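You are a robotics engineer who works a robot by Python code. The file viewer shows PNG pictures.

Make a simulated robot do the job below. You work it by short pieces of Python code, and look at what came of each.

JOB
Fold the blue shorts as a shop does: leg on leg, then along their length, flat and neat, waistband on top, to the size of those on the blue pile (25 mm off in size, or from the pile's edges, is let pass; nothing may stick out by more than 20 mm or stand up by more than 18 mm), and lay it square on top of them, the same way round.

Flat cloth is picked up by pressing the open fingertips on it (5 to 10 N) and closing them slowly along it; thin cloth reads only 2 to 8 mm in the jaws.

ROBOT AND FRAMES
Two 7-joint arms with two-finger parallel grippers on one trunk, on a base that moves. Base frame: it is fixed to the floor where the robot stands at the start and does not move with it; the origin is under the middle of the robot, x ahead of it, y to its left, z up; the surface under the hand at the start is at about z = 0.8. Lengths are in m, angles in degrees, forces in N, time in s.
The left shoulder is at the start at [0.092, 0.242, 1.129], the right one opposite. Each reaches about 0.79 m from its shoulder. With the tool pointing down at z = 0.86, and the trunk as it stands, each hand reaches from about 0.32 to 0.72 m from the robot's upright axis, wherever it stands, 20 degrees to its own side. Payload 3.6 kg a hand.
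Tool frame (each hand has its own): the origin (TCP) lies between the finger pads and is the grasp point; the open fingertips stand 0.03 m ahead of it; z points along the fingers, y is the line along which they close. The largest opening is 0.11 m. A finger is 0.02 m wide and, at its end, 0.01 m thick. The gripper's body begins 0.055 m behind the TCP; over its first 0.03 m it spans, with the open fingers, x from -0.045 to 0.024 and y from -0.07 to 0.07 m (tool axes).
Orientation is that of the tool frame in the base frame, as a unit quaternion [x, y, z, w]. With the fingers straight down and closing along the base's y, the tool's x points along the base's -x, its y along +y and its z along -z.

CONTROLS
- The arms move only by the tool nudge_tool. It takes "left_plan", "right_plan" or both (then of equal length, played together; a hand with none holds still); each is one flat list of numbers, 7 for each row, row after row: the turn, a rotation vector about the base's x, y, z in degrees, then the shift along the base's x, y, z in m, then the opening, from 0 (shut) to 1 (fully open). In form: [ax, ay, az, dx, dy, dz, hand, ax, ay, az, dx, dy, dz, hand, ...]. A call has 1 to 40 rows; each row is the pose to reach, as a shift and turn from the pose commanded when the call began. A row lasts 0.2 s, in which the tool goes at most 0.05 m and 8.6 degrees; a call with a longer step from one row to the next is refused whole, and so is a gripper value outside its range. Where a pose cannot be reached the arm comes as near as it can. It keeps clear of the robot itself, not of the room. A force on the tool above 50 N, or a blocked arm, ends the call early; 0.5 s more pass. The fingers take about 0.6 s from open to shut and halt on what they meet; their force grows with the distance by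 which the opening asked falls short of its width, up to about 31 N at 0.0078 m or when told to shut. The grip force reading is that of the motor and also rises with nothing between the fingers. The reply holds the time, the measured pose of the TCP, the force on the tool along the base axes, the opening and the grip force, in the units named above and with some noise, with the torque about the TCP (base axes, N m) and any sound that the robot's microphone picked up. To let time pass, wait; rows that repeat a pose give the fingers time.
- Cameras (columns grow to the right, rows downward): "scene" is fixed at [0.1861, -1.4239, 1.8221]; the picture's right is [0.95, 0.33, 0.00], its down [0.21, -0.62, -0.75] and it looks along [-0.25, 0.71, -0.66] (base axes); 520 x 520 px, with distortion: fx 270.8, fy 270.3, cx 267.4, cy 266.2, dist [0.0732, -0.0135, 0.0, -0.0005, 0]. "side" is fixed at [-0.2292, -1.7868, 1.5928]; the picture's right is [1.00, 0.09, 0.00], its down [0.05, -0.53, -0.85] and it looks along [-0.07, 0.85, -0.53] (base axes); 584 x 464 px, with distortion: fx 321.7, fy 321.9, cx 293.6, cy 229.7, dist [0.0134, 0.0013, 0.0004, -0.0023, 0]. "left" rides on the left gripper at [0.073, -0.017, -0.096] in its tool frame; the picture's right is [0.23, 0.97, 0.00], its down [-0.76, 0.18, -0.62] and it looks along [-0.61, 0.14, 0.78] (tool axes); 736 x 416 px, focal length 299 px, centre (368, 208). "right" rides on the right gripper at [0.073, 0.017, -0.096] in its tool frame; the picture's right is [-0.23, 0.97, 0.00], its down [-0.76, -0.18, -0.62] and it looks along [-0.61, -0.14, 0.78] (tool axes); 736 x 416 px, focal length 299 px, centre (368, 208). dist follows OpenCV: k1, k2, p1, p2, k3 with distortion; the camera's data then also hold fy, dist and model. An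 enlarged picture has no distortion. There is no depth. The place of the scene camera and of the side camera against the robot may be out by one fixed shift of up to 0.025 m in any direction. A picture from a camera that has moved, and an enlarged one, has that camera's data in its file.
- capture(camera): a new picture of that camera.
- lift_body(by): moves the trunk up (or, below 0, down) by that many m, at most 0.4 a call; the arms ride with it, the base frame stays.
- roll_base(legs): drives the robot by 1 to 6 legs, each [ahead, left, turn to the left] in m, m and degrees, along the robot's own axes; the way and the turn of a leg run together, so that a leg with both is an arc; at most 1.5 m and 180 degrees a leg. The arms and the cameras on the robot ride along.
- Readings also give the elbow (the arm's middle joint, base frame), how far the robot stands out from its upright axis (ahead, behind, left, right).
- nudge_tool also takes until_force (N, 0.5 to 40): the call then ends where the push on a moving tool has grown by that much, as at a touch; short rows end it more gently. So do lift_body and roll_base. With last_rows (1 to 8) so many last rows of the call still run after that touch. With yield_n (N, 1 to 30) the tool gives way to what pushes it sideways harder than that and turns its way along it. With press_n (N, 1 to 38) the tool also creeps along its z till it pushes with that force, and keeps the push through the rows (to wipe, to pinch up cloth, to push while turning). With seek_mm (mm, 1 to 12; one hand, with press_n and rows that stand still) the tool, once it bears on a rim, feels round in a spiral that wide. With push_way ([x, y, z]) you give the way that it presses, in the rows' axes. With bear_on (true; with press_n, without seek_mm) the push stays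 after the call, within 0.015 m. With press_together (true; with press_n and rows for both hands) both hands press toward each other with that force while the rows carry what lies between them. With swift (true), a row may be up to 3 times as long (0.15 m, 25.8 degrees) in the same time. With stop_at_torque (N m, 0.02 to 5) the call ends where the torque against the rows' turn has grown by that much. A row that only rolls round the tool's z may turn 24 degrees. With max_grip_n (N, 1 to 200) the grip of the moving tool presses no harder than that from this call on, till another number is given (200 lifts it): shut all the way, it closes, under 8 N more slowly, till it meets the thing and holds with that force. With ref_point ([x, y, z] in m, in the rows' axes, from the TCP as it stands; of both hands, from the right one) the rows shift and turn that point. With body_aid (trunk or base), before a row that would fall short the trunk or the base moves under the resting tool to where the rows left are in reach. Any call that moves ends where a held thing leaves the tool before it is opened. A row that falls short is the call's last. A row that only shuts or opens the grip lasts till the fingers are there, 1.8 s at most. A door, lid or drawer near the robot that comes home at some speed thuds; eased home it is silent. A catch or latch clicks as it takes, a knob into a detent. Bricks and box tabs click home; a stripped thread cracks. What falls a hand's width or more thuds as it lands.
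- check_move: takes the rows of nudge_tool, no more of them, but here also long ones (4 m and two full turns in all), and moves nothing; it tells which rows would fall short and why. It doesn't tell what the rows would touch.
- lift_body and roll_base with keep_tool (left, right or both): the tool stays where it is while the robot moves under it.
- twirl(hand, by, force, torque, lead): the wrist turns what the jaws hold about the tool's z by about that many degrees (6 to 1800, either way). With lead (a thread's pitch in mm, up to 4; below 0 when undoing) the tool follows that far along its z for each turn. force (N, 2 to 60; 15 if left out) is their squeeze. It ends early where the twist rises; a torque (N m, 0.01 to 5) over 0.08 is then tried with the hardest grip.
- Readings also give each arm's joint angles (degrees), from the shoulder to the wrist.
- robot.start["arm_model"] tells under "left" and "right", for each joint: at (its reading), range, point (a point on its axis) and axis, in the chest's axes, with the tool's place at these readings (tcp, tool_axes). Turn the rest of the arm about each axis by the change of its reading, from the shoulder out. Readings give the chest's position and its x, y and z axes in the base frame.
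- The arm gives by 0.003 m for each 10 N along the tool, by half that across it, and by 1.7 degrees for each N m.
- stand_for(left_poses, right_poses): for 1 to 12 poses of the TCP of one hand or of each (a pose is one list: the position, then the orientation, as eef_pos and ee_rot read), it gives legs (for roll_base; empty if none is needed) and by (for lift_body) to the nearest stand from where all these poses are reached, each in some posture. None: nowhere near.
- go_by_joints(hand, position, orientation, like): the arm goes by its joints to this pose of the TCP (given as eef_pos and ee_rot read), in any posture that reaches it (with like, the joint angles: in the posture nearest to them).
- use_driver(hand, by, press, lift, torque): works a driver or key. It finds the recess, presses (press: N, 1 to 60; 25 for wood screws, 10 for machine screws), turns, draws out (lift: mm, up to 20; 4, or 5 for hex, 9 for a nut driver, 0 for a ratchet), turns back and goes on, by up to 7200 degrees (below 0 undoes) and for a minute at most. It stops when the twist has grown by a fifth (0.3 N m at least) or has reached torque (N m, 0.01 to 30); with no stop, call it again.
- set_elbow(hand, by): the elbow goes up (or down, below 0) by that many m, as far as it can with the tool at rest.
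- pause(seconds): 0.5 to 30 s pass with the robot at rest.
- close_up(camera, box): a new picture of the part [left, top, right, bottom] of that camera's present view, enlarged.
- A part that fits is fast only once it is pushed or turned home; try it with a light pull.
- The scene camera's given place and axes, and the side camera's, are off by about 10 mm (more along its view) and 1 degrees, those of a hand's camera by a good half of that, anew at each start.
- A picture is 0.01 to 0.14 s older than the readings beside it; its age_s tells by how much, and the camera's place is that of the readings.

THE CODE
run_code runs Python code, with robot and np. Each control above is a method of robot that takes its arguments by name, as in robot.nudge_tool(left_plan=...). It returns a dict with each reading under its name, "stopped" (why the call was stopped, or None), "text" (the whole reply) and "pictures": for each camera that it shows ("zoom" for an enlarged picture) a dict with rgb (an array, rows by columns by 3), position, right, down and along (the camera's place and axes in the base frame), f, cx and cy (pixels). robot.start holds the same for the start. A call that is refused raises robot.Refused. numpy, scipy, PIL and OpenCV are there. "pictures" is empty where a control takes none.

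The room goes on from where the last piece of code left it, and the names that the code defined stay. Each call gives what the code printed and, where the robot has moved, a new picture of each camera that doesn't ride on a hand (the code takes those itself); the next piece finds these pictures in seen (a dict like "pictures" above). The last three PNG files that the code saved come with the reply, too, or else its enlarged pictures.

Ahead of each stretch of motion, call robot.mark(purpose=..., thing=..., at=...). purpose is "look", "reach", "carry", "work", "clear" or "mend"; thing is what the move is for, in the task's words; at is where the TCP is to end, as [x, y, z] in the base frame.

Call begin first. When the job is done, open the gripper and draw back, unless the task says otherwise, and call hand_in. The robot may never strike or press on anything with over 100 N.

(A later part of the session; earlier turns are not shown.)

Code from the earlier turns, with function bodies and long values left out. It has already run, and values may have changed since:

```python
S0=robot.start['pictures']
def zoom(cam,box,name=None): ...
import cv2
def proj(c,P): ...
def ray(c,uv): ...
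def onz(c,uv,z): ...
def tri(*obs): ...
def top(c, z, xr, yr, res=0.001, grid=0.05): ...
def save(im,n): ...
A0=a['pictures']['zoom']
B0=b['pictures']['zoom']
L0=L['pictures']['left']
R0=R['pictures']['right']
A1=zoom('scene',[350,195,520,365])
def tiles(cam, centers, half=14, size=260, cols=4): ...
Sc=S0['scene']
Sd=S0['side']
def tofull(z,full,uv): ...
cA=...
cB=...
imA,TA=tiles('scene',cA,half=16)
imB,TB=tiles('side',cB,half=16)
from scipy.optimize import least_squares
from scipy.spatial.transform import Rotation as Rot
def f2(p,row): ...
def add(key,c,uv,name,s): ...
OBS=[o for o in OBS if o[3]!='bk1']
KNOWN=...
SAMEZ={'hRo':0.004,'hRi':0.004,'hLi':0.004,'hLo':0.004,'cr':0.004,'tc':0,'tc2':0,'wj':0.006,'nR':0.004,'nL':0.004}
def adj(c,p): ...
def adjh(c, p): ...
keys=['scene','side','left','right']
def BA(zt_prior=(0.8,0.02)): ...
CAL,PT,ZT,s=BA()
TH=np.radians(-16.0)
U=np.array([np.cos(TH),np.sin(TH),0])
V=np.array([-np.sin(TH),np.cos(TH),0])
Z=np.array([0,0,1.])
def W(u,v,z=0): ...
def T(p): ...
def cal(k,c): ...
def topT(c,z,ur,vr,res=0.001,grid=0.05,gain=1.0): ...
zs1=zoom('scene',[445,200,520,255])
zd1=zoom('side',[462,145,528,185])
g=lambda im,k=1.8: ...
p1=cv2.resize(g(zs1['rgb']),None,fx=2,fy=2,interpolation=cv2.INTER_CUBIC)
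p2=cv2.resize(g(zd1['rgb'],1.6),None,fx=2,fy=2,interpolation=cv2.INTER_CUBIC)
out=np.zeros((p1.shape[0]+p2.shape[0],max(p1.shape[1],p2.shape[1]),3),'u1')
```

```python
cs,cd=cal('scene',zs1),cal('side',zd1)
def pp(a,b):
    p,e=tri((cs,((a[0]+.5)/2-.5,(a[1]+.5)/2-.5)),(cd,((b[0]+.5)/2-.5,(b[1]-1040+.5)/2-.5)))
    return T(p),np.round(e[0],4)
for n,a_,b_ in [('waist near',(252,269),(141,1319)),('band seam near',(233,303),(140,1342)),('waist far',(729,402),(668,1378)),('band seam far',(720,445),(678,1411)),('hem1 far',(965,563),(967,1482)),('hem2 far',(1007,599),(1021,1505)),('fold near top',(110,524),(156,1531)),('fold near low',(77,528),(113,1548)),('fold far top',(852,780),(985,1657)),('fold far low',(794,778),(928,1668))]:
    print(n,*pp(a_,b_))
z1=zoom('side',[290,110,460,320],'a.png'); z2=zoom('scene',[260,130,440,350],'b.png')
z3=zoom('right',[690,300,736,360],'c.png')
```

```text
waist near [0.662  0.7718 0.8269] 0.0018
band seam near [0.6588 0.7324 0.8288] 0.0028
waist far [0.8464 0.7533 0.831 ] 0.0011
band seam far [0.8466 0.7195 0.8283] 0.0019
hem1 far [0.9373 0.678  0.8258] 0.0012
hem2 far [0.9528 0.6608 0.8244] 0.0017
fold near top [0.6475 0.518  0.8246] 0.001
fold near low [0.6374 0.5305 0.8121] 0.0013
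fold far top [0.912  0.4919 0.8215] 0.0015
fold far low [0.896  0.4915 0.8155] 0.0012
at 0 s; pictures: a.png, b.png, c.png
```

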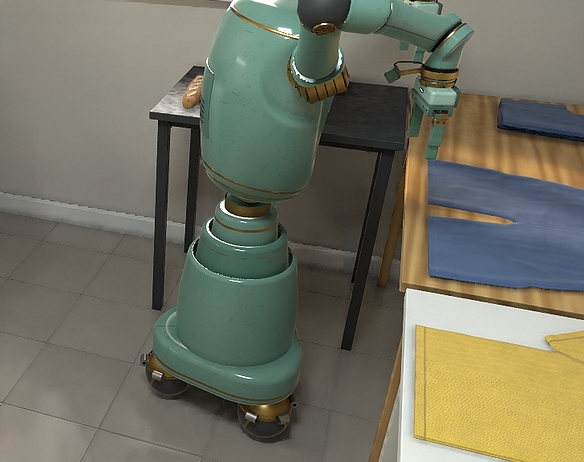

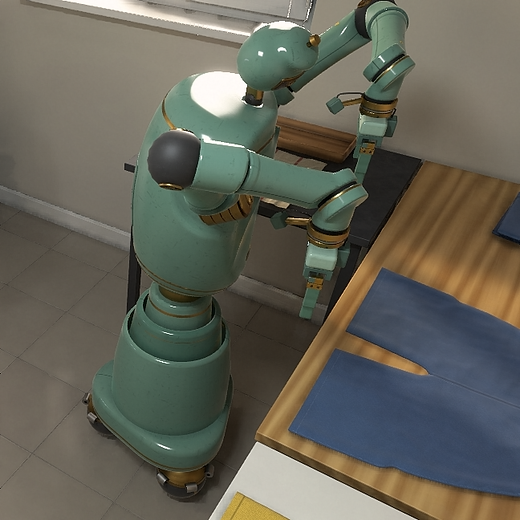

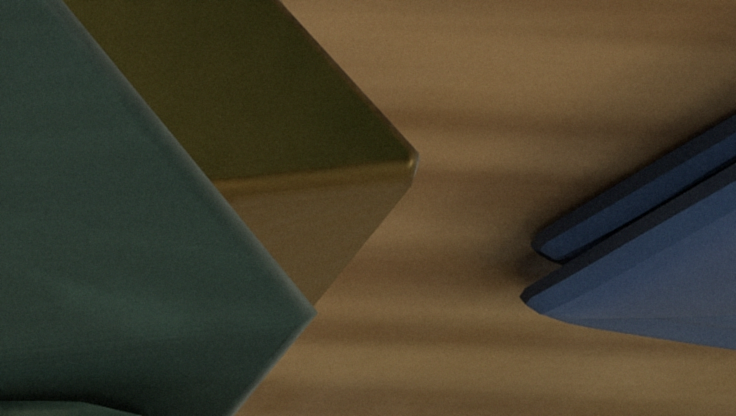

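```python
cz1=cal('side',z1);cz2=cal('scene',z2)
print('black corner',T(tri((cz1,(402,141)),(cz2,(369,241)),(cal('left',L0),f2((985,302),0)))[0]),tri((cz1,(402,141)),(cz2,(369,241)),(cal('left',L0),f2((985,302),0)))[1])
print('black back corner',T(onz(cz1,(150,111),0.8)),'legs',T(onz(cz1,(346,349),0)),T(onz(cz1,(158,309),0)),T(onz(cal('left',L0),f2((872,85),0),0)))
print('wood legs',T(onz(cal('right',R0),f2((655,632),1),0)),T(onz(cz1,(383,287),0)))
print('wheels',T(onz(cz1,(264,438),0)),T(onz(cz1,(168,396),0)),'waist',tri((cz1,(245,208)),(cz2,(180,295))))
def Rtool(yaw,tilt=0,tiltdir=None):
    # yaw: heading in degrees in table frame of the tool's -x (0: camera on the robot's side, closing along v)
    R0_=Rot.from_quat([0,1,0,0])
    Rz=Rot.from_euler('z',yaw-16,degrees=True)
    R=Rz*R0_
    if tilt:
        a=np.radians((yaw if tiltdir is None else tiltdir)-16)
        d=np.array([np.cos(a),np.sin(a),0]); ax=np.cross([0,0,-1],d)
        R=Rot.from_rotvec(ax*np.radians(tilt))*R
    return R
def pose(u,v,z,yaw,tilt=0,td=None): return list(map(float,W(u,v,z)))+list(map(float,Rtool(yaw,tilt,td).as_quat()))
def sf(l=None,r=None):
    kw={}
    if l: kw['left_poses']=l
    if r: kw['right_poses']=r
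    try:
        x=robot.stand_for(**kw); return x['text']
    except robot.Refused as e: return 'refused '+str(e)
print(sf([pose(0.68,0.74,0.87,45)],[pose(0.83,0.73,0.87,45)]))
print(sf([pose(0.68,0.52,0.87,45)],[pose(0.88,0.50,0.87,45)]))
print(sf([pose(0.68,0.74,0.87,45,40)],[pose(0.83,0.73,0.87,45,40)]))
print(sf([pose(0.88,-0.27,0.83,0),pose(0.88,0.07,0.83,0)],[pose(0.48,-0.38,0.83,0),pose(0.48,0.18,0.83,0)]))
print(sf([pose(0.48,-0.38,0.83,0),pose(0.48,0.18,0.83,0)],[pose(0.88,-0.27,0.83,0),pose(0.88,0.07,0.83,0)]))
```

```text
black corner [0.3759 0.338  0.7981] [0.005383669827536297, 0.006213446118772757, 0.0035848980684684566]
black back corner [-0.3987  0.3322  0.8   ] legs [0.3438 0.3717 0.    ] [-0.357   0.3724  0.    ] [0.3399 0.3708 0.    ]
wood legs [ 0.4249 -0.4026  0.    ] [0.448  0.8381 0.    ]
wheels [ 0.1491 -0.163   0.    ] [-0.1785 -0.0859  0.    ] waist (array([-0.0052, -0.0266,  0.6847]), [0.008687434507959148, 0.008687434507959342])
legs: None
by: None
legs: None
by: None
legs: None
by: None
legs: None
by: None
legs: None
by: None
at 0 s; pictures: scene, side
```

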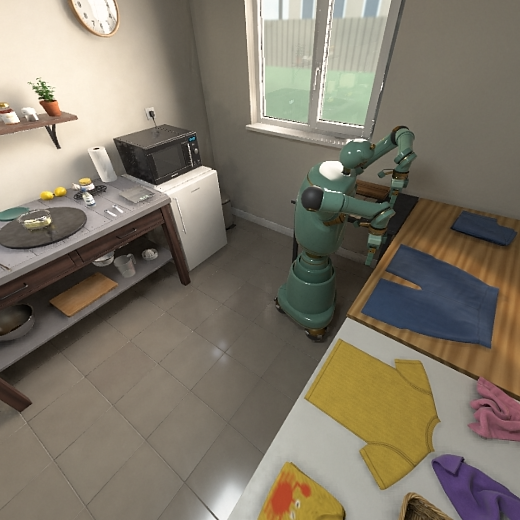

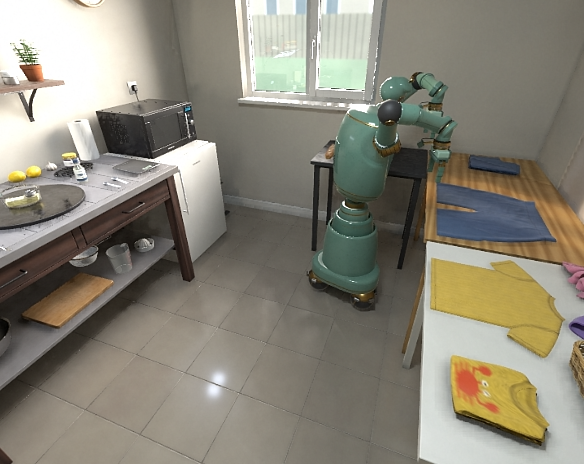

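```python
for u,v in [(0.48,0.18),(0.48,-0.38),(0.7,0.1),(0.8,0.1),(0.88,0.07),(0.88,-0.27),(0.66,0.52),(0.68,0.74),(0.8,0.62),(0.88,0.5),(0.83,0.73)]:
    y=np.degrees(np.arctan2(v,u))
    print((u,v),'L',sf([pose(u,v,0.84,y)]).replace('\n',' '),'| L tilt',sf([pose(u,v,0.84,y,45)]).replace('\n',' '),'| R',sf(None,[pose(u,v,0.84,y)]).replace('\n',' '),'| R tilt',sf(None,[pose(u,v,0.84,y,45)]).replace('\n',' '))
st=robot.start
for tgt in [W(0.88,0.07,0.83),W(0.78,0.1,0.83),W(0.66,0.52,0.86)]:
    d=tgt-np.array(st['left_eef_pos'])
    print(robot.check_move(left_plan=[0,0,0,*map(float,d),1])['text'])
```

```text
(0.48, 0.18) L legs: [] by: 0.0 | L tilt legs: [] by: 0.0 | R legs: [] by: -0.1 | R tilt legs: [] by: 0.0
(0.48, -0.38) L legs: [[0.0, -0.375, 0.0]] by: 0.0 | L tilt legs: [[0.0, -0.225, 0.0]] by: 0.0 | R legs: [] by: 0.0 | R tilt legs: [] by: 0.0
(0.7, 0.1) L legs: [[0.225, -0.075, 0.0]] by: 0.0 | L tilt legs: [[0.075, 0.0, 0.0]] by: -0.1 | R legs: [[0.15, 0.075, 0.0]] by: 0.0 | R tilt legs: [] by: -0.1
(0.8, 0.1) L legs: [[0.225, -0.15, 0.0], [0.0, 0.0, -15.0]] by: 0.0 | L tilt legs: [[0.15, -0.075, 0.0]] by: -0.1 | R legs: [[0.15, 0.0, 0.0], [0.0, 0.0, 15.0]] by: -0.1 | R tilt legs: [[0.075, 0.0, 0.0]] by: -0.1
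(0.88, 0.07) L legs: [[0.15, 0.0, 0.0], [0.0, 0.0, -60.0]] by: -0.1 | L tilt legs: [[0.15, -0.075, 0.0], [0.0, 0.0, -15.0]] by: -0.1 | R legs: [[0.15, 0.0, 0.0], [0.0, 0.0, 30.0]] by: -0.1 | R tilt legs: [[0.15, 0.0, 0.0]] by: -0.1
(0.88, -0.27) L legs: [[0.075, -0.3, 0.0], [0.0, 0.0, -60.0]] by: -0.1 | L tilt legs: [[0.075, -0.3, 0.0], [0.0, 0.0, -30.0]] by: -0.1 | R legs: [[0.225, -0.075, 0.0], [0.0, 0.0, 15.0]] by: 0.0 | R tilt legs: [[0.15, 0.0, 0.0]] by: 0.0
(0.66, 0.52) L legs: [[0.225, 0.0, 0.0]] by: 0.0 | L tilt legs: [] by: -0.2 | R legs: [[0.15, 0.075, 0.0], [0.0, 0.0, 60.0]] by: 0.0 | R tilt legs: [[0.075, 0.075, 0.0], [0.0, 0.0, 30.0]] by: -0.1
(0.68, 0.74) L legs: [[0.15, 0.15, 0.0], [0.0, 0.0, -30.0]] by: 0.0 | L tilt legs: [[0.15, 0.075, 0.0]] by: -0.1 | R legs: [[0.3, 0.0, 0.0], [0.0, 0.0, 90.0]] by: 0.0 | R tilt legs: [[0.15, 0.075, 0.0], [0.0, 0.0, 90.0]] by: 0.0
(0.8, 0.62) L legs: [[0.3, 0.0, 0.0], [0.0, 0.0, -30.0]] by: 0.1 | L tilt legs: [[0.15, 0.075, 0.0], [0.0, 0.0, -15.0]] by: -0.1 | R legs: [[0.3, 0.0, 0.0], [0.0, 0.0, 90.0]] by: 0.0 | R tilt legs: [[0.15, 0.15, 0.0], [0.0, 0.0, 60.0]] by: 0.0
(0.88, 0.5) L legs: [[0.3, 0.0, 0.0], [0.0, 0.0, -60.0]] by: 0.1 | L tilt legs: [[0.15, 0.0, 0.0], [0.0, 0.0, -30.0]] by: -0.1 | R legs: [[0.3, 0.0, 0.0], [0.0, 0.0, 90.0]] by: 0.0 | R tilt legs: [[0.15, 0.0, 0.0], [0.0, 0.0, 60.0]] by: -0.1
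(0.83, 0.73) L legs: None by: None | L tilt legs: [[0.15, 0.075, 0.0], [0.0, 0.0, -30.0]] by: -0.1 | R legs: None by: None | R tilt legs: [[0.3, 0.0, 0.0], [0.0, 0.0, 90.0]] by: 0.0
left hand would fall short: row 1 (row 1: joint 2 at its end (1 is at the shoulder); short by 0.328 m and 0.0 degrees; no clear posture reaches the last pose from here; it does with the base 0.212 m ahead and -0.212 to the left and the trunk moved by -0.15; with body_aid the robot looks for a place from which the rows are in reach)
left hand would fall short: row 1 (row 1: joint 2 at its end (1 is at the shoulder); short by 0.216 m and 0.0 degrees; no clear posture reaches the last pose from here; it does with the base 0.2 m ahead and 0.0 to the left and the trunk moved by -0.15; with body_aid the robot looks for a place from which the rows are in reach)
left hand would fall short: row 1 (row 1: the arm is stretched; short by 0.117 m and 0.0 degrees; no clear posture reaches the last pose from here; it does with the base 0.1 m ahead and 0.0 to the left and the trunk moved by -0.15; with body_aid the robot looks for a place from which the rows are in reach)
at 0 s; pictures: scene, side
```

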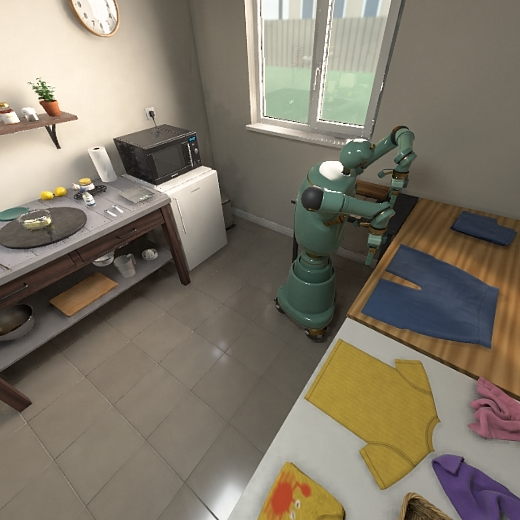

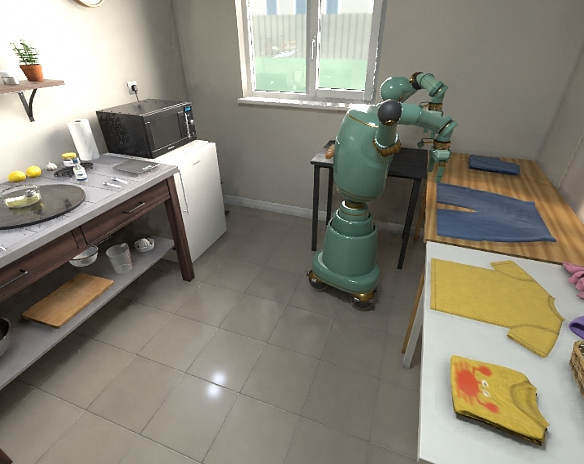

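```python
z1=zoom('side',[295,60,465,320]); z2=zoom('scene',[262,120,425,350])
def planeview(c,o,ex,ez,xr,zr,res=0.0015,grid=0.1,gain=1.4):
    zs=np.arange(zr[1],zr[0],-res); xs=np.arange(xr[0],xr[1],res)
    Zg,Xg=np.meshgrid(zs,xs,indexing='ij')
    P=np.array(o)+Xg[...,None]*np.array(ex)+Zg[...,None]*np.array(ez)
    uv,zz=proj(c,P)
    im=cv2.remap(np.ascontiguousarray(c['rgb']),uv[...,0].astype('f4'),uv[...,1].astype('f4'),cv2.INTER_CUBIC)
    im=np.clip(im*gain,0,255).astype('u1');ov=im.copy()
    for z in np.arange(np.ceil(zr[0]/grid)*grid,zr[1],grid):
        r=int(round((zr[1]-z)/res)); cv2.line(ov,(0,r),(im.shape[1],r),(255,255,255),1)
        for m in(im,ov): cv2.putText(m,'%.2f'%z,(2,r-2),0,0.4,(255,255,0),1)
    for x in np.arange(np.ceil(xr[0]/grid)*grid,xr[1],grid):
        r=int(round((x-xr[0])/res)); cv2.line(ov,(r,0),(r,im.shape[0]),(255,255,255),1)
        for m in(im,ov): cv2.putText(m,'%.2f'%x,(r+2,12),0,0.4,(255,255,0),1)
    return cv2.addWeighted(im,0.7,ov,0.3,0)
za=zoom('side',[310,80,440,200]);zb=zoom('side',[295,180,425,310])
save(np.hstack([planeview(cal('side',z1),(0,0,0),(1,0,0),Z,(-0.35,0.45),(-0.1,1.45)),planeview(cal('scene',z2),(0,0,0),(1,0,0),Z,(-0.35,0.45),(-0.1,1.45))]),'a.png')
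save(g(za['rgb'],1.4),'b.png');save(g(zb['rgb'],1.6),'c.png')
```

```text
at 0 s; pictures: a.png, b.png, c.png
```

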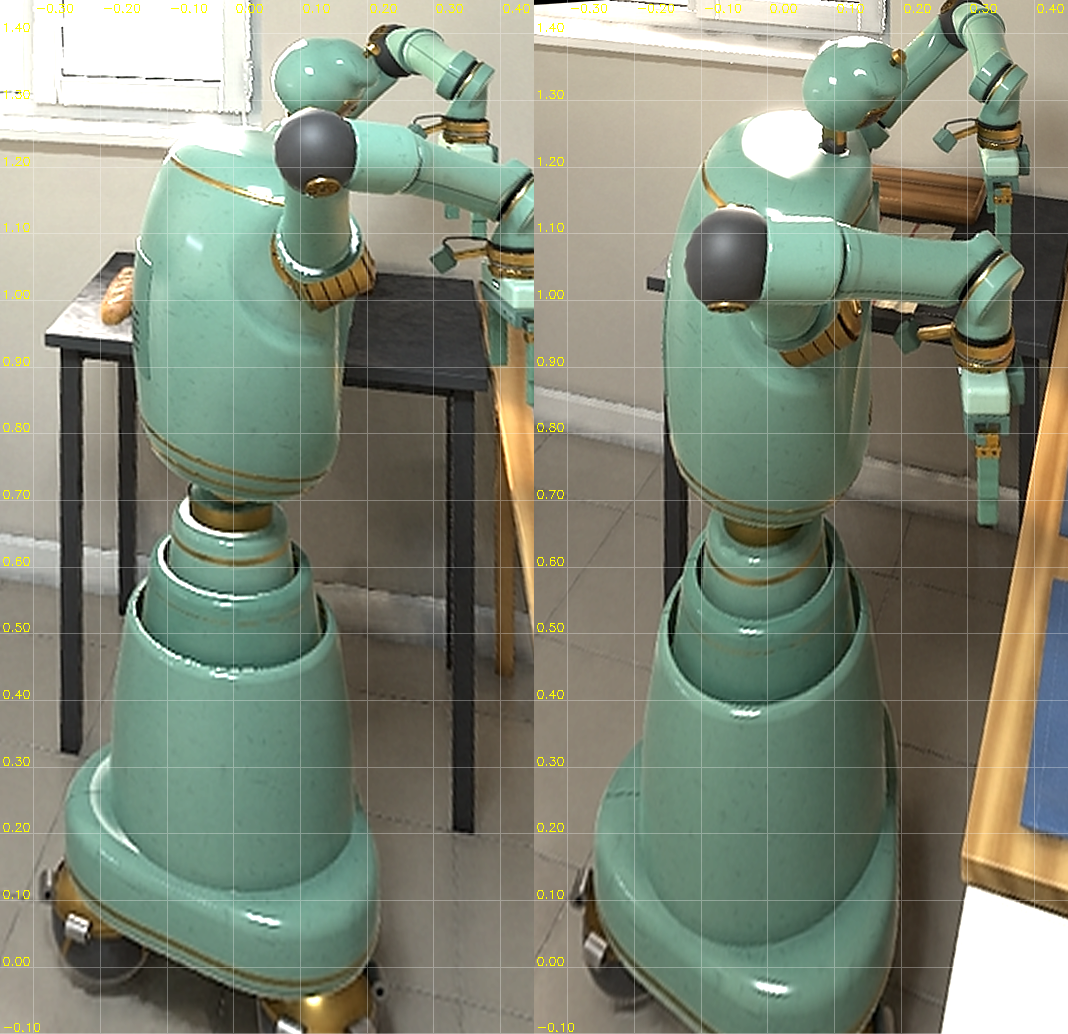

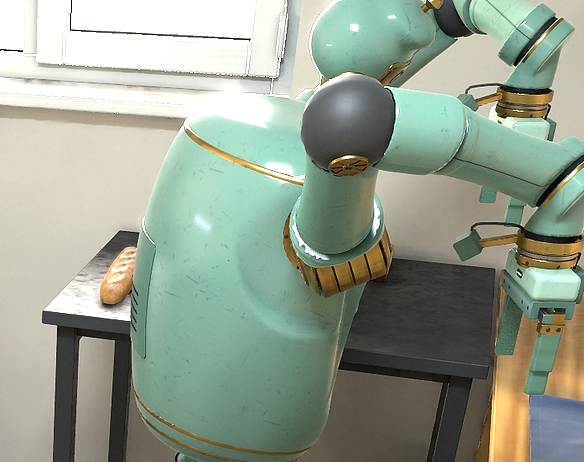

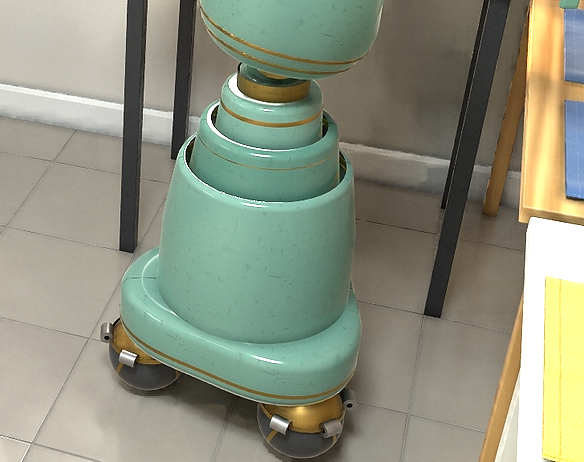

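```python
AM=robot.start['arm_model']
def rodm(a,t):
    K=np.array([[0,-a[2],a[1]],[a[2],0,-a[0]],[-a[1],a[0],0]]); return np.eye(3)+np.sin(t)*K+(1-np.cos(t))*K@K
MOD={}
for h in('left','right'):
    m=AM[h]; ax=np.array(m['axis']);ax/=np.linalg.norm(ax,axis=1)[:,None]
    MOD[h]=dict(at=np.radians(m['at']),rng=np.radians(m['range']),pt=np.array(m['point']),ax=ax,tcp=np.array(m['tcp']),R=np.array(m['tool_axes']))
CH_R=np.array(robot.start['chest axes']).T; CH_P=np.array(robot.start['chest position'])
for h in MOD:
    m=MOD[h]
    print(h,CH_P+CH_R@m['tcp'],robot.start[h+'_eef_pos'],'\n',CH_R@m['R'].T,'\n',CH_P+m['pt']@CH_R.T)
print(robot.start['chest axes'])
import os; print(os.cpu_count())
try:
    import numba; print('numba')
except Exception as e: print(e)
```

```text
left [ 0.3509 -0.0093  1.1396] [0.3513, -0.0093, 1.1394] 
 [[-1.      0.0024  0.0056]
 [ 0.0024  1.     -0.001 ]
 [-0.0056 -0.001  -1.    ]] 
 [[ 0.0916  0.1737  1.129 ]
 [ 0.0916  0.2417  1.1289]
 [ 0.1584  0.2613  1.1916]
 [ 0.3205  0.2786  1.3398]
 [ 0.3447  0.1856  1.3498]
 [ 0.3498 -0.0091  1.3297]
 [ 0.3501 -0.0091  1.2746]]
right [ 0.2866 -0.3742  1.0517] [0.2872, -0.3743, 1.0513] 
 [[-1.     -0.0048 -0.0013]
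 [-0.0048  1.      0.0041]
 [ 0.0012  0.0041 -1.    ]] 
 [[ 0.0916 -0.1737  1.1289]
 [ 0.0916 -0.2417  1.1289]
 [ 0.0646 -0.3122  1.1844]
 [ 0.0297 -0.4828  1.3193]
 [ 0.1228 -0.4611  1.305 ]
 [ 0.2869 -0.375   1.2417]
 [ 0.2868 -0.3747  1.1867]]
[[0.9797, 0.0, -0.2006], [0.0, 1.0, 0.0002], [0.2006, -0.0002, 0.9797]]
2
No module named 'numba'
at 0 s; pictures: none, as the robot has not moved
```

```python
def rodv(a,t):
    t=np.asarray(t);K=np.array([[0,-a[2],a[1]],[a[2],0,-a[0]],[-a[1],a[0],0]])
    return np.eye(3)+np.sin(t)[...,None,None]*K+(1-np.cos(t))[...,None,None]*(K@K)
def pk1(a,p,q):
    pp_=p-(p@a)[...,None]*a; qq=q-(q@a)[...,None]*a
    return np.arctan2(np.cross(pp_,qq)@a,np.sum(pp_*qq,-1))
def sph(a1,a2,a3,R):
    # R = R1 R2 R3 ; returns (2,N,3), ok
    q=R@a3; c=a1@a2; al=(c*(a2@a3)-q@a1)/(c*c-1); be=(c*(q@a1)-a2@a3)/(c*c-1)
    n=np.cross(a1,a2); g2=(1-al**2-be**2-2*al*be*c)/(n@n); ok=g2>=0; gg=np.sqrt(np.maximum(g2,0)); out=[]
    e=np.cross(a3,a2);e/=np.linalg.norm(e)
    for s_ in(1,-1):
        z=al[:,None]*a1+be[:,None]*a2+s_*gg[:,None]*n
        t2=pk1(a2,np.broadcast_to(a3,z.shape),z); t1=pk1(a1,z,q)
        R3=np.swapaxes(rodv(a1,t1)@rodv(a2,t2),1,2)@R
        t3=pk1(a3,np.broadcast_to(e,z.shape),R3@e); out.append(np.stack([t1,t2,t3],-1))
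    return np.array(out),ok
wrap=lambda x:(x+np.pi)%(2*np.pi)-np.pi
for h,m in MOD.items():
    m['S']=m['pt'][1];m['Wc']=m['pt'][5];m['E']=m['pt'][3]
    q4=np.linspace(*m['rng'][3],300); w=m['E']+rodv(m['ax'][3],q4-m['at'][3])@(m['Wc']-m['E'])
    m['q4']=q4;m['d4']=np.linalg.norm(w-m['S'],axis=1);m['imax']=int(np.argmax(m['d4']))
    m['wt']=m['R']@(m['Wc']-m['tcp'])
    print(h,m['d4'].max(),np.degrees(q4[m['imax']]),m['d4'].min(),m['wt'])
def fk(h,q):
    m=MOD[h];R=np.eye(3);t=np.zeros(3);P=[]
    for i in range(7):
        P.append(R@m['pt'][i]+t);Ri=rodm(m['ax'][i],q[i]-m['at'][i]); t=t+R@(m['pt'][i]-Ri@m['pt'][i]);R=R@Ri
    return R@m['tcp']+t,R@m['R'].T,np.array(P)
PSI=np.radians(np.arange(-180,180,6.))
def ik(h,p,Rt,psi=PSI):
    # p,Rt in chest axes. returns q (M,7), elbow (M,3), wrist, margin to limits (deg), slack
    m=MOD[h];w=p+Rt@m['wt'];d=np.linalg.norm(w-m['S']);slack=m['d4'].max()-d
    if slack<0 or d<m['d4'].min(): return None,None,w,None,slack
    i=m['imax'];q4=np.interp(-d,-m['d4'][i:],m['q4'][i:]);R4=rodm(m['ax'][3],q4-m['at'][3])
    w0=m['E']+R4@(m['Wc']-m['E'])-m['S'];a=w0/np.linalg.norm(w0);b=(w-m['S'])/d
    e0=m['E']-m['S'];e0=e0-(e0@a)*a;e0/=np.linalg.norm(e0);up=CH_R[2]-(CH_R[2]@b)*b;up/=np.linalg.norm(up)
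    Rb=np.array([b,up,np.cross(b,up)]).T@np.array([a,e0,np.cross(a,e0)])
    Rs=rodv(b,psi)@Rb
    qs,ok1=sph(*m['ax'][:3],Rs); Rw=np.swapaxes(Rs@R4,1,2)@(Rt@m['R'])
    qw,ok2=sph(*m['ax'][4:],Rw); el=m['S']+Rs@(m['E']-m['S']);Q=[];E=[]
    mid=m['rng'].mean(1)
    for i in range(2):
        for j in range(2):
            q=np.c_[qs[i]+m['at'][:3],np.full(len(psi),q4),qw[j]+m['at'][4:]];q=mid+wrap(q-mid)
            Q.append(q[ok1&ok2]);E.append(el[ok1&ok2])
    Q=np.vstack(Q);E=np.vstack(E);mg=np.degrees(np.minimum(Q-m['rng'][:,0],m['rng'][:,1]-Q))
    mg[:,3]=np.degrees(m['rng'][3,1]-Q[:,3]);mg=mg.min(1);k=mg>0
    if not k.any(): return None,None,w,None,slack
    return Q[k],E[k],w,mg[k],slack
def chest(st):
    # st=(u,v,heading in table frame,lift)
    Rz=Rot.from_euler('z',st[2]-16,degrees=True).as_matrix()
    return W(st[0],st[1],st[3])+Rz@CH_P,Rz@CH_R
def ikw(h,st,p,Rt):
    cp,cR=chest(st);Q,E,w,mg,sl=ik(h,cR.T@(p-cp),cR.T@Rt)
    return Q,(None if Q is None else cp+E@cR.T),cp+cR@w,mg,sl
for h in MOD:
    Q,E,w,mg,sl=ikw(h,(0,0,16,0),np.array(st[h+'_eef_pos']),Rot.from_quat(st[h+'_ee_rot']).as_matrix())
    k=np.argmin(np.abs(Q-MOD[h]['at']).sum(1));print(len(Q),np.degrees(Q[k]).round(1),E[k],sl)
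# compare the reach with check_move
for x in (0.55,0.6,0.65,0.68,0.7):
    p=np.array([x,0.2,0.83]);Q,E,w,mg,sl=ikw('left',(0,0,16,0),p,Rot.from_quat([0,1,0,0]).as_matrix())
    print(x,round(sl,3),None if Q is None else mg.max().round(0),robot.check_move(left_plan=[0,0,0,*map(float,p-np.array(st['left_eef_pos'])),1])['text'][:260])
```

```text
left 0.60284945895696 11.023411371237458 0.24201143666970884 [ 0.     -0.     -0.1901]
right 0.6028371546887809 11.023411371237458 0.24194530803865005 [ 0.     -0.0001 -0.19  ]
19 [ 143.    12.2  -93.8  104.9  162.5 -103.1  121.7] [0.326  0.2791 1.3336] 0.19045542547882816
16 [ 37.3 131.  -18.5 139.7 148.9 -84.4  51.8] [ 0.0306 -0.4833  1.319 ] 0.3404977794881636
0.55 0.13 56.0 every row is in reach
0.6 0.081 52.0 every row is in reach
0.65 0.032 42.0 every row is in reach
0.68 0.003 30.0 every row is in reach
0.7 -0.017 None left hand would fall short: row 1 (row 1: the arm is stretched; short by 0.02 m and 0.0 degrees; the last pose is in reach with the trunk moved by -0.15 m; with body_aid the robot looks for a place from which the rows are in reach)
at 0 s; pictures: scene, side
```

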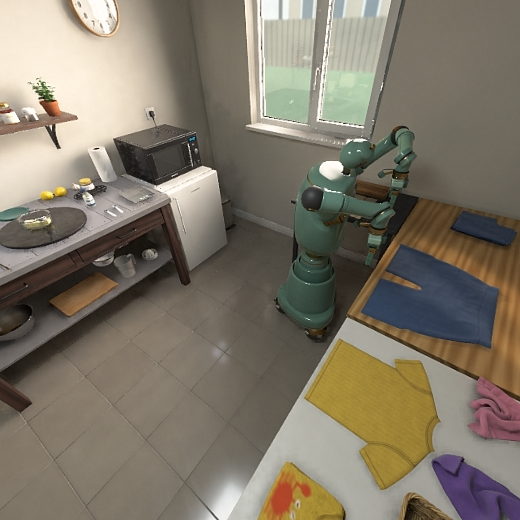

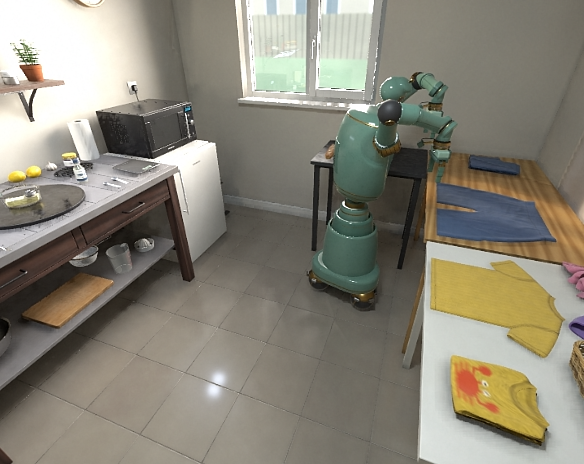

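```python
def spheres(h,st,E,w,p,Rt):
    cp,cR=chest(st);S=cp+cR@MOD[h]['S'];n=len(E)
    P=[S+(E-S)*t for t in(0.0,0.25,0.5,0.75,1.0)]+[E+(w-E)*t for t in(0.25,0.5,0.75)]
    r=[0.055,0.05,0.05,0.05,0.06,0.05,0.045,0.055]
    sy=-0.017 if h=='left' else 0.017
    for loc,rr in [((0,0,-0.19),0.06),((0,0,-0.13),0.045),((-0.01,0.04,-0.075),0.037),((-0.01,-0.04,-0.075),0.037),((0.08,sy,-0.10),0.025),((0,0,-0.02),0.02),((0,0,0.015),0.015)]:
        P.append(np.broadcast_to(p+Rt@np.array(loc),(n,3)));r.append(rr)
    return np.stack(P,1),np.array(r)
def armopts(h,st,p,Rt):
    Q,E,w,mg,sl=ikw(h,st,p,Rt)
    if Q is None: return None,min(sl,0)-0.01
    P,r=spheres(h,st,E,w,p,Rt);c=W(st[0],st[1],0);D=P-c
    dr=np.hypot(D[...,0],D[...,1])-0.11;dz=np.maximum(np.maximum(0.80+st[3]-D[...,2],D[...,2]-1.19-st[3]),0)
    dt=np.hypot(np.maximum(dr,0),dz)-0.055-r; dt[:,:2]=1
    a=np.radians(st[2]-16);hd=c+np.array([0.125*np.cos(a),0.125*np.sin(a),1.32+st[3]])
    dh=np.linalg.norm(P-hd,axis=-1)-0.08-r
    dtab=P[:,:9,2]-r[:9]-0.81
    sc=np.minimum.reduce([dt.min(1),dh.min(1),dtab.min(1),mg/400,np.full(len(Q),sl)])
    k=np.argsort(-sc)[:14]
    return (Q[k],P[k],r,sc[k]),sc.max()
def both(st,pl,Rl,pr,Rr,full=False):
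    l,sl=armopts('left',st,pl,Rl);r,sr=armopts('right',st,pr,Rr)
    if l is None or r is None: return (min(sl,sr),sl,sr,None) if full else min(sl,sr)
    d=np.linalg.norm(l[1][:,None,:,None]-r[1][None,:,None,:],axis=-1)-l[2][:,None]-r[2][None,:]
    d=d.min((2,3));sc=np.minimum(np.minimum(l[3][:,None],r[3][None,:]),d);i,j=np.unravel_index(sc.argmax(),sc.shape)
    return (sc.max(),l[3][i],r[3][j],d[i,j],np.degrees(l[0][i]).round(),np.degrees(r[0][j]).round()) if full else sc.max()
LEGS=[(0.344,0.372),(-0.357,0.372),(0.43,-0.405),(0.43,-0.52)]
def roomclear(st):
    u,v,hd,lf=st
    rad=0.165 if lf<0.03 else max(0.10,0.165-(lf-0.03)*1.0)
    c=[0.392-u-rad,0.338-v-rad]
    cs_=np.array([[u+0.2*np.cos(np.radians(hd+k)),v+0.2*np.sin(np.radians(hd+k))] for k in(60,-60,180)])
    for l in LEGS:
        l=np.array(l);ds=[]
        for i in range(3):
            a,b=cs_[i],cs_[(i+1)%3];t=np.clip((l-a)@(b-a)/((b-a)@(b-a)),0,1);ds.append(np.linalg.norm(a+t*(b-a)-l))
        c.append(min(ds)-0.095-0.025)
    return min(c)
def RM(yaw,pitch=0,side=0):
    # yaw: table-frame heading of the tool's -x. pitch: tool leans toward (yaw+90); side: first leans toward yaw (about the closing line)
    return (Rot.from_euler('z',yaw-16,degrees=True)*Rot.from_euler('x',pitch,degrees=True)*Rot.from_euler('y',-side,degrees=True)*Rot.from_quat([0,1,0,0])).as_matrix()
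print(T(RM(0,40,0)[:,2]),T(RM(0,0,40)[:,2]))
pa=np.array([np.sin(np.radians(5)),np.cos(np.radians(5))]);pb=np.array([pa[1],-pa[0]]);PO=np.array([0.645,0.512])
def PW(a,b,z): q=PO+a*pa+b*pb; return W(q[0],q[1],z)
import itertools,time
t0=time.time();resu=[]
for u,v,hd,lf in itertools.product((0.18,0.21,0.24,0.27),(0.1,0.13,0.16,0.19),(35,45,55,65),(-0.05,0.0,0.1)):
    s_=(u,v,hd,lf);rc=roomclear(s_)
    if rc<0.008: continue
    sc=[]
    for a_,z_,pt in [(0.21,1.07,75),(0.1,0.96,60),(0.0,0.87,45)]:
        sc.append(both(s_,PW(a_,0.035,z_),RM(-5,pt,20),PW(a_,0.245,z_),RM(-5,pt,20)))
    resu.append((min(sc),s_,round(rc,3),np.round(sc,3)))
resu.sort(key=lambda x:-x[0])
for r_ in resu[:12]: print(r_)
print(time.time()-t0)
```

```text
[ 0.      0.6428 -0.766 ] [ 0.6428 -0.     -0.766 ]
(np.float64(0.028288862571622327), (0.27, 0.13, 55, 0.1), np.float64(0.021), array([0.032, 0.042, 0.028]))
(np.float64(0.011339603164776599), (0.24, 0.13, 55, 0.1), np.float64(0.038), array([0.016, 0.025, 0.011]))
(np.float64(0.007627148675919959), (0.27, 0.1, 55, 0.1), 0.022, array([0.008, 0.046, 0.034]))
(np.float64(0.006447882364607942), (0.21, 0.13, 55, -0.05), 0.017, array([0.007, 0.016, 0.006]))
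(np.float64(0.005681651326438343), (0.24, 0.16, 55, 0.1), np.float64(0.013), array([0.032, 0.021, 0.006]))
(np.float64(0.003804450318323248), (0.21, 0.13, 55, 0.0), 0.017, array([0.009, 0.015, 0.004]))
(-0.01, (0.21, 0.16, 55, -0.05), 0.013, array([ 0.014,  0.012, -0.01 ]))
(-0.01, (0.21, 0.16, 55, 0.0), 0.013, array([ 0.014,  0.01 , -0.01 ]))
(-0.01, (0.21, 0.16, 55, 0.1), np.float64(0.031), array([ 0.005,  0.   , -0.01 ]))
(-0.01, (0.27, 0.1, 65, 0.1), 0.022, array([-0.01 ,  0.002, -0.01 ]))
(-0.01, (0.27, 0.13, 65, 0.1), 0.022, array([-0.01 ,  0.001, -0.01 ]))
(np.float64(-0.011966490605094462), (0.21, 0.13, 55, 0.1), np.float64(0.055), array([-0.012,  0.002, -0.01 ]))
0.5740115642547607
at 0 s; pictures: none, as the robot has not moved
```

```python
def RF(yaw,th,lean=0):
    # tool down with heading yaw; leaned toward +u by lean; then turned about u so that it points toward +v by th
    return (Rot.from_euler('z',-16,degrees=True)*Rot.from_euler('x',th,degrees=True)*Rot.from_euler('y',-lean,degrees=True)*Rot.from_euler('z',yaw,degrees=True)*Rot.from_quat([0,1,0,0])).as_matrix()
VC=-0.099
prof=[(1,0),(0.62,0.68),(0,1.02),(-0.62,0.65),(-1,0.06)]
def tcp(u,v,z,R): return W(u,v,z)-0.03*R[:,2]
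def evalfold(s_,case,i,yh,yw,th,lh,lw,full=False,uh=0.50,uw=0.87):
    a_,b_=prof[i];Rh=RF(yh,th,lh);Rw=RF(yw,th,lw)
    ph=tcp(uh,VC+0.294*a_,0.803+0.294*b_,Rh);pw=tcp(uw,VC+0.19*a_,0.803+0.19*b_,Rw)
    return both(s_,ph,Rh,pw,Rw,full) if case==2 else both(s_,pw,Rw,ph,Rh,full)
stands=[(u,v,hd,lf) for u in(0.06,0.1,0.14,0.18,0.21) for v in np.arange(-0.6,0.16,0.075).round(3) for hd in(-45,-30,-15,0,15,30,45) for lf in(-0.05,0.05)]
stands=[s_ for s_ in stands if roomclear(s_)>0.01];print(len(stands))
t0=time.time();RES={}
for name,yh,yw,ths,lh,lw in [('along',90,90,[0,10,25,40,55],0,0),('perp',0,0,[0,5,15,25,40],-10,35)]:
  for case in(1,2):
    M=np.array([[evalfold(s_,case,i,yh,yw,ths[i],lh,lw) for i in range(5)] for s_ in stands]);RES[name,case]=M
    print(name,case,round(time.time()-t0))
    for rng in[(0,1),(0,2),(0,3),(0,4),(0,5),(1,5),(2,5),(3,5),(4,5),(1,4),(2,4)]:
        m=M[:,rng[0]:rng[1]].min(1);k=m.argmax();print('  ',rng,tuple(map(float,stands[k])),M[k].round(3))
```

```text
602
along 1 3
   (0, 1) (0.21, 0.075, -15.0, 0.05) [ 0.     0.009 -0.105 -0.232 -0.348]
   (0, 2) (0.21, 0.075, -15.0, 0.05) [ 0.     0.009 -0.105 -0.232 -0.348]
   (0, 3) (0.18, 0.075, -45.0, -0.05) [-0.01  -0.01   0.003 -0.113 -0.213]
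   (0, 4) (0.21, -0.0, -45.0, -0.05) [-0.01  -0.01   0.054 -0.036 -0.135]
   (0, 5) (0.21, -0.075, -45.0, -0.05) [-0.052 -0.01   0.036  0.027 -0.078]
   (1, 5) (0.21, -0.15, -45.0, -0.05) [-0.112 -0.01   0.009  0.045 -0.024]
   (2, 5) (0.18, -0.375, -30.0, 0.05) [-0.321 -0.174 -0.01   0.031  0.   ]
   (3, 5) (0.21, -0.225, -45.0, -0.05) [-0.175 -0.065 -0.01   0.039  0.035]
   (4, 5) (0.18, -0.3, -45.0, -0.05) [-0.255 -0.141 -0.01   0.025  0.045]
   (1, 4) (0.18, -0.075, -45.0, -0.05) [-0.071 -0.01   0.026  0.004 -0.097]
   (2, 4) (0.21, -0.075, -45.0, -0.05) [-0.052 -0.01   0.036  0.027 -0.078]
along 2 6
   (0, 1) (0.21, -0.075, 45.0, -0.05) [ 0.086  0.034 -0.01  -0.117 -0.252]
   (0, 2) (0.21, -0.15, 45.0, -0.05) [ 0.052  0.061 -0.01  -0.057 -0.187]
   (0, 3) (0.21, -0.225, 45.0, -0.05) [ 0.002  0.072  0.006 -0.01  -0.125]
   (0, 4) (0.21, -0.225, 45.0, -0.05) [ 0.002  0.072  0.006 -0.01  -0.125]
   (0, 5) (0.21, -0.225, 45.0, -0.05) [ 0.002  0.072  0.006 -0.01  -0.125]
   (1, 5) (0.21, -0.15, 0.0, -0.05) [-0.155 -0.09  -0.021 -0.01  -0.114]
   (2, 5) (0.1, -0.45, 45.0, -0.05) [-0.248 -0.168 -0.064 -0.01  -0.042]
   (3, 5) (0.1, -0.525, 45.0, -0.05) [-0.307 -0.222 -0.109 -0.01  -0.01 ]
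   (4, 5) (0.21, -0.6, 30.0, 0.05) [-0.39  -0.282 -0.141 -0.026  0.007]
   (1, 4) (0.21, -0.225, 45.0, -0.05) [ 0.002  0.072  0.006 -0.01  -0.125]
   (2, 4) (0.21, -0.225, 45.0, -0.05) [ 0.002  0.072  0.006 -0.01  -0.125]
perp 1 10
   (0, 1) (0.18, 0.075, 0.0, 0.05) [ 0.006  0.029 -0.068 -0.183 -0.299]
   (0, 2) (0.18, 0.075, 0.0, 0.05) [ 0.006  0.029 -0.068 -0.183 -0.299]
   (0, 3) (0.14, -0.0, -15.0, -0.05) [-0.01   0.015  0.02  -0.084 -0.181]
   (0, 4) (0.18, 0.075, -45.0, -0.05) [-0.01  -0.01   0.026  0.026 -0.091]
   (0, 5) (0.21, -0.0, -45.0, -0.05) [-0.022 -0.01   0.015  0.04  -0.012]
   (1, 5) (0.18, -0.075, -45.0, 0.05) [-0.112 -0.01  -0.01   0.05   0.012]
   (2, 5) (0.21, -0.225, -15.0, -0.05) [-0.151 -0.047  0.022  0.054  0.042]
   (3, 5) (0.18, -0.225, -30.0, -0.05) [-0.194 -0.097 -0.01   0.069  0.079]
   (4, 5) (0.14, -0.3, -30.0, -0.05) [-0.279 -0.18  -0.046  0.03   0.082]
   (1, 4) (0.14, -0.15, -15.0, 0.05) [-0.133 -0.01   0.048  0.022 -0.094]
   (2, 4) (0.18, -0.15, -15.0, -0.05) [-0.097 -0.01   0.051  0.06  -0.041]
perp 2 15
   (0, 1) (0.21, -0.0, 30.0, 0.05) [ 0.094  0.038 -0.01  -0.136 -0.298]
   (0, 2) (0.21, -0.075, 30.0, 0.05) [ 0.092  0.071 -0.01  -0.072 -0.233]
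   (0, 3) (0.18, -0.0, 0.0, -0.05) [ 0.017  0.059  0.017 -0.086 -0.231]
   (0, 4) (0.18, -0.225, 45.0, 0.05) [ 0.034  0.051 -0.01  -0.01  -0.147]
   (0, 5) (0.21, -0.15, 0.0, -0.05) [-0.069 -0.01   0.009 -0.01  -0.081]
   (1, 5) (0.21, -0.15, -15.0, -0.05) [-0.125 -0.061  0.006  0.018 -0.032]
   (2, 5) (0.21, -0.225, -15.0, 0.05) [-0.198 -0.113 -0.016  0.02  -0.01 ]
   (3, 5) (0.21, -0.6, 30.0, 0.05) [-0.345 -0.246 -0.109  0.019  0.03 ]
   (4, 5) (0.21, -0.6, 30.0, -0.05) [-0.329 -0.244 -0.115  0.019  0.033]
   (1, 4) (0.14, -0.225, 30.0, 0.05) [-0.064  0.037  0.021 -0.01  -0.147]
   (2, 4) (0.18, -0.225, 0.0, -0.05) [-0.144 -0.074  0.025  0.024 -0.024]
at 0 s; pictures: none, as the robot has not moved
```

```python
def handlow(p,R,h):
    sy=-0.017 if h=='left' else 0.017
    pts=np.array([(x,y,z) for x in(-0.045,0.024) for y in(-0.07,0.07) for z in(-0.055,-0.085)]+[(0.10,sy,-0.085),(0.075,sy,-0.07)])
    return (p+pts@R.T)[:,2].min()
def rigid(a0,b0,a1,b1):
    d0=b0-a0;d1=b1-a1;an=np.arctan2(d1[1],d1[0])-np.arctan2(d0[1],d0[0]);Rm=np.array([[np.cos(an),-np.sin(an)],[np.sin(an),np.cos(an)]])
    return an,Rm,(a1+b1)/2-Rm@(a0+b0)/2
def foldplan(x,yh,yw,uh=0.50,uw=0.87,th1=45,full=False):
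    u,v,hd,lf,hc,thm,lwm,lhm,lw0,lw1,dyh0,dyw0,dyh1,dyw1,lh1=x
    c=np.sqrt(1-hc**2);S1=(u,v,hd,lf)
    an,Rm,t=rigid(np.array([uh,VC+.294*c]),np.array([uw,VC+.19*c]),np.array([uh,VC-.294*c]),np.array([uw,VC-.19*c]))
    S2=(*(Rm@np.array([u,v])+t),hd+np.degrees(an),lf)
    out=[]
    for s_,a_,b_,Rh,Rw in [(S1,1,0,RF(yh+dyh0,0,0),RF(yw+dyw0,0,0)@Rot.from_euler('y',lw0,degrees=True).as_matrix()),
                     (S1,c,hc,RF(yh+(dyh0+dyh1)/2-10,thm,lhm),RF(yw+(dyw0+dyw1)/2-10,thm,lwm)),
                     (S2,-1,0.06,RF(yh+dyh1,th1,lh1),RF(yw+dyw1,th1,lw1))]:
        ph=tcp(uh,VC+0.294*a_,0.803+0.294*b_,Rh);pw=tcp(uw,VC+0.19*a_,0.803+0.19*b_,Rw)
        r_=both(s_,ph,Rh,pw,Rw,True)
        out.append(r_ if full else min(r_[0],handlow(ph,Rh,'left')-0.79,handlow(pw,Rw,'right')-0.79))
    rc=[roomclear(np.array(S1)*(1-k)+np.array(S2)*k) for k in np.linspace(0,1,9)]
    if full: return S1,S2,out,np.round(rc,3)
    return min(min(out),min(rc)+0.015)
def opt(f,lo,hi,n=2500,seed=0):
    from scipy.optimize import differential_evolution
    r=differential_evolution(lambda x:-f(x),list(zip(lo,hi)),popsize=4,maxiter=n//(4*len(lo)),seed=seed,polish=False,tol=0,mutation=(0.4,0.9),recombination=0.8)
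    return r.x,-r.fun
lo=[0.08,-0.25,0,-0.1,0.70,0,0,-25,-25,0,-20,-20,-20,-20,-20];hi=[0.22,0.12,50,0.1,0.85,45,50,10,25,35,20,20,20,20,15]
t0=time.time()
for yh,yw in[(0,0),(90,90),(-90,-90)]:
    x,v_=opt(lambda x:foldplan(x,yh,yw),lo,hi,3000);print(yh,yw,round(v_,3),x.round(2),round(time.time()-t0))
    for o in foldplan(x,yh,yw,full=True): print('   ',o)
```

```text
0 0 -0.01 [  0.08   0.05  22.99  -0.04   0.75  33.27  17.68   0.46 -19.2    9.85
   4.08 -13.01   4.58 -14.32  -2.01] 32
    (np.float64(0.08004877109094667), np.float64(0.051535678754077954), np.float64(22.993632433520354), np.float64(-0.041587107608848296))
    (np.float64(0.1234612041779308), np.float64(-0.4837778983791585), np.float64(43.99278291982118), np.float64(-0.041587107608848296))
    [(np.float64(0.005382511014540681), np.float64(0.07656068951801183), np.float64(0.005382511014540681), np.float64(0.08974197713887469), array([  91.,    8.,  -90.,   95.,  115., -108.,  103.]), array([ 81.,  -1.,  -0.,  26.,  18., -97.,  67.])), (-0.01, -0.01, np.float64(0.05547634110992272), None), (-0.01, -0.01, np.float64(0.08994027891160283), None)]
    [ 0.121  0.142  0.136  0.104  0.059  0.026  0.012  0.009 -0.004]
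90 90 -0.01 [  0.12   0.09  26.29  -0.08   0.82  14.49  32.15   5.19 -14.44   6.78
   5.44  -4.41   8.3  -15.54  13.11] 61
    (np.float64(0.12264509347004783), np.float64(0.09253447815756752), np.float64(26.28796460656721), np.float64(-0.07576460224841737))
    (np.float64(0.13473809416660365), np.float64(-0.36538984436094357), np.float64(44.641833358089855), np.float64(-0.07576460224841737))
    [(np.float64(0.03479652096274577), np.float64(0.0579722847508056), np.float64(0.03479652096274577), np.float64(0.07107231115708312), array([  94.,    0.,  -89.,  100., -134.,  113.,  -49.]), array([  73.,   12.,    7.,   50.,   67., -138.,  -16.])), (-0.01, -0.01, np.float64(0.12476203552626536), None), (-0.01, -0.01, np.float64(0.09887697496202552), None)]
    [ 0.08   0.103  0.101  0.1    0.098  0.058  0.02  -0.008 -0.017]
-90 -90 -0.01 [  0.11   0.11  37.05   0.02   0.72  10.2   10.19   6.41  -4.73  13.12
 -11.04 -10.84  -0.41   2.12   9.61] 90
    (np.float64(0.10912015263309403), np.float64(0.11045200403688124), np.float64(37.04533152189452), np.float64(0.0223476280398347))
    (np.float64(0.13608167004693947), np.float64(-0.446306876787235), np.float64(59.177660004321), np.float64(0.0223476280398347))
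    [(np.float64(0.014324372612320764), np.float64(0.014324372612320764), np.float64(0.02598268872791587), np.float64(0.06347282726094652), array([  78.,  -17.,  -92.,   76.,  102., -109.,   -9.]), array([  65.,   19.,   14.,   45.,   41., -128.,  160.])), (-0.01, -0.01, np.float64(0.09916079823581436), None), (-0.01, -0.01, np.float64(0.09590570495745254), None)]
    [ 0.063  0.115  0.111  0.108  0.104  0.053  0.007 -0.021 -0.016]
at 0 s; pictures: none, as the robot has not moved
```

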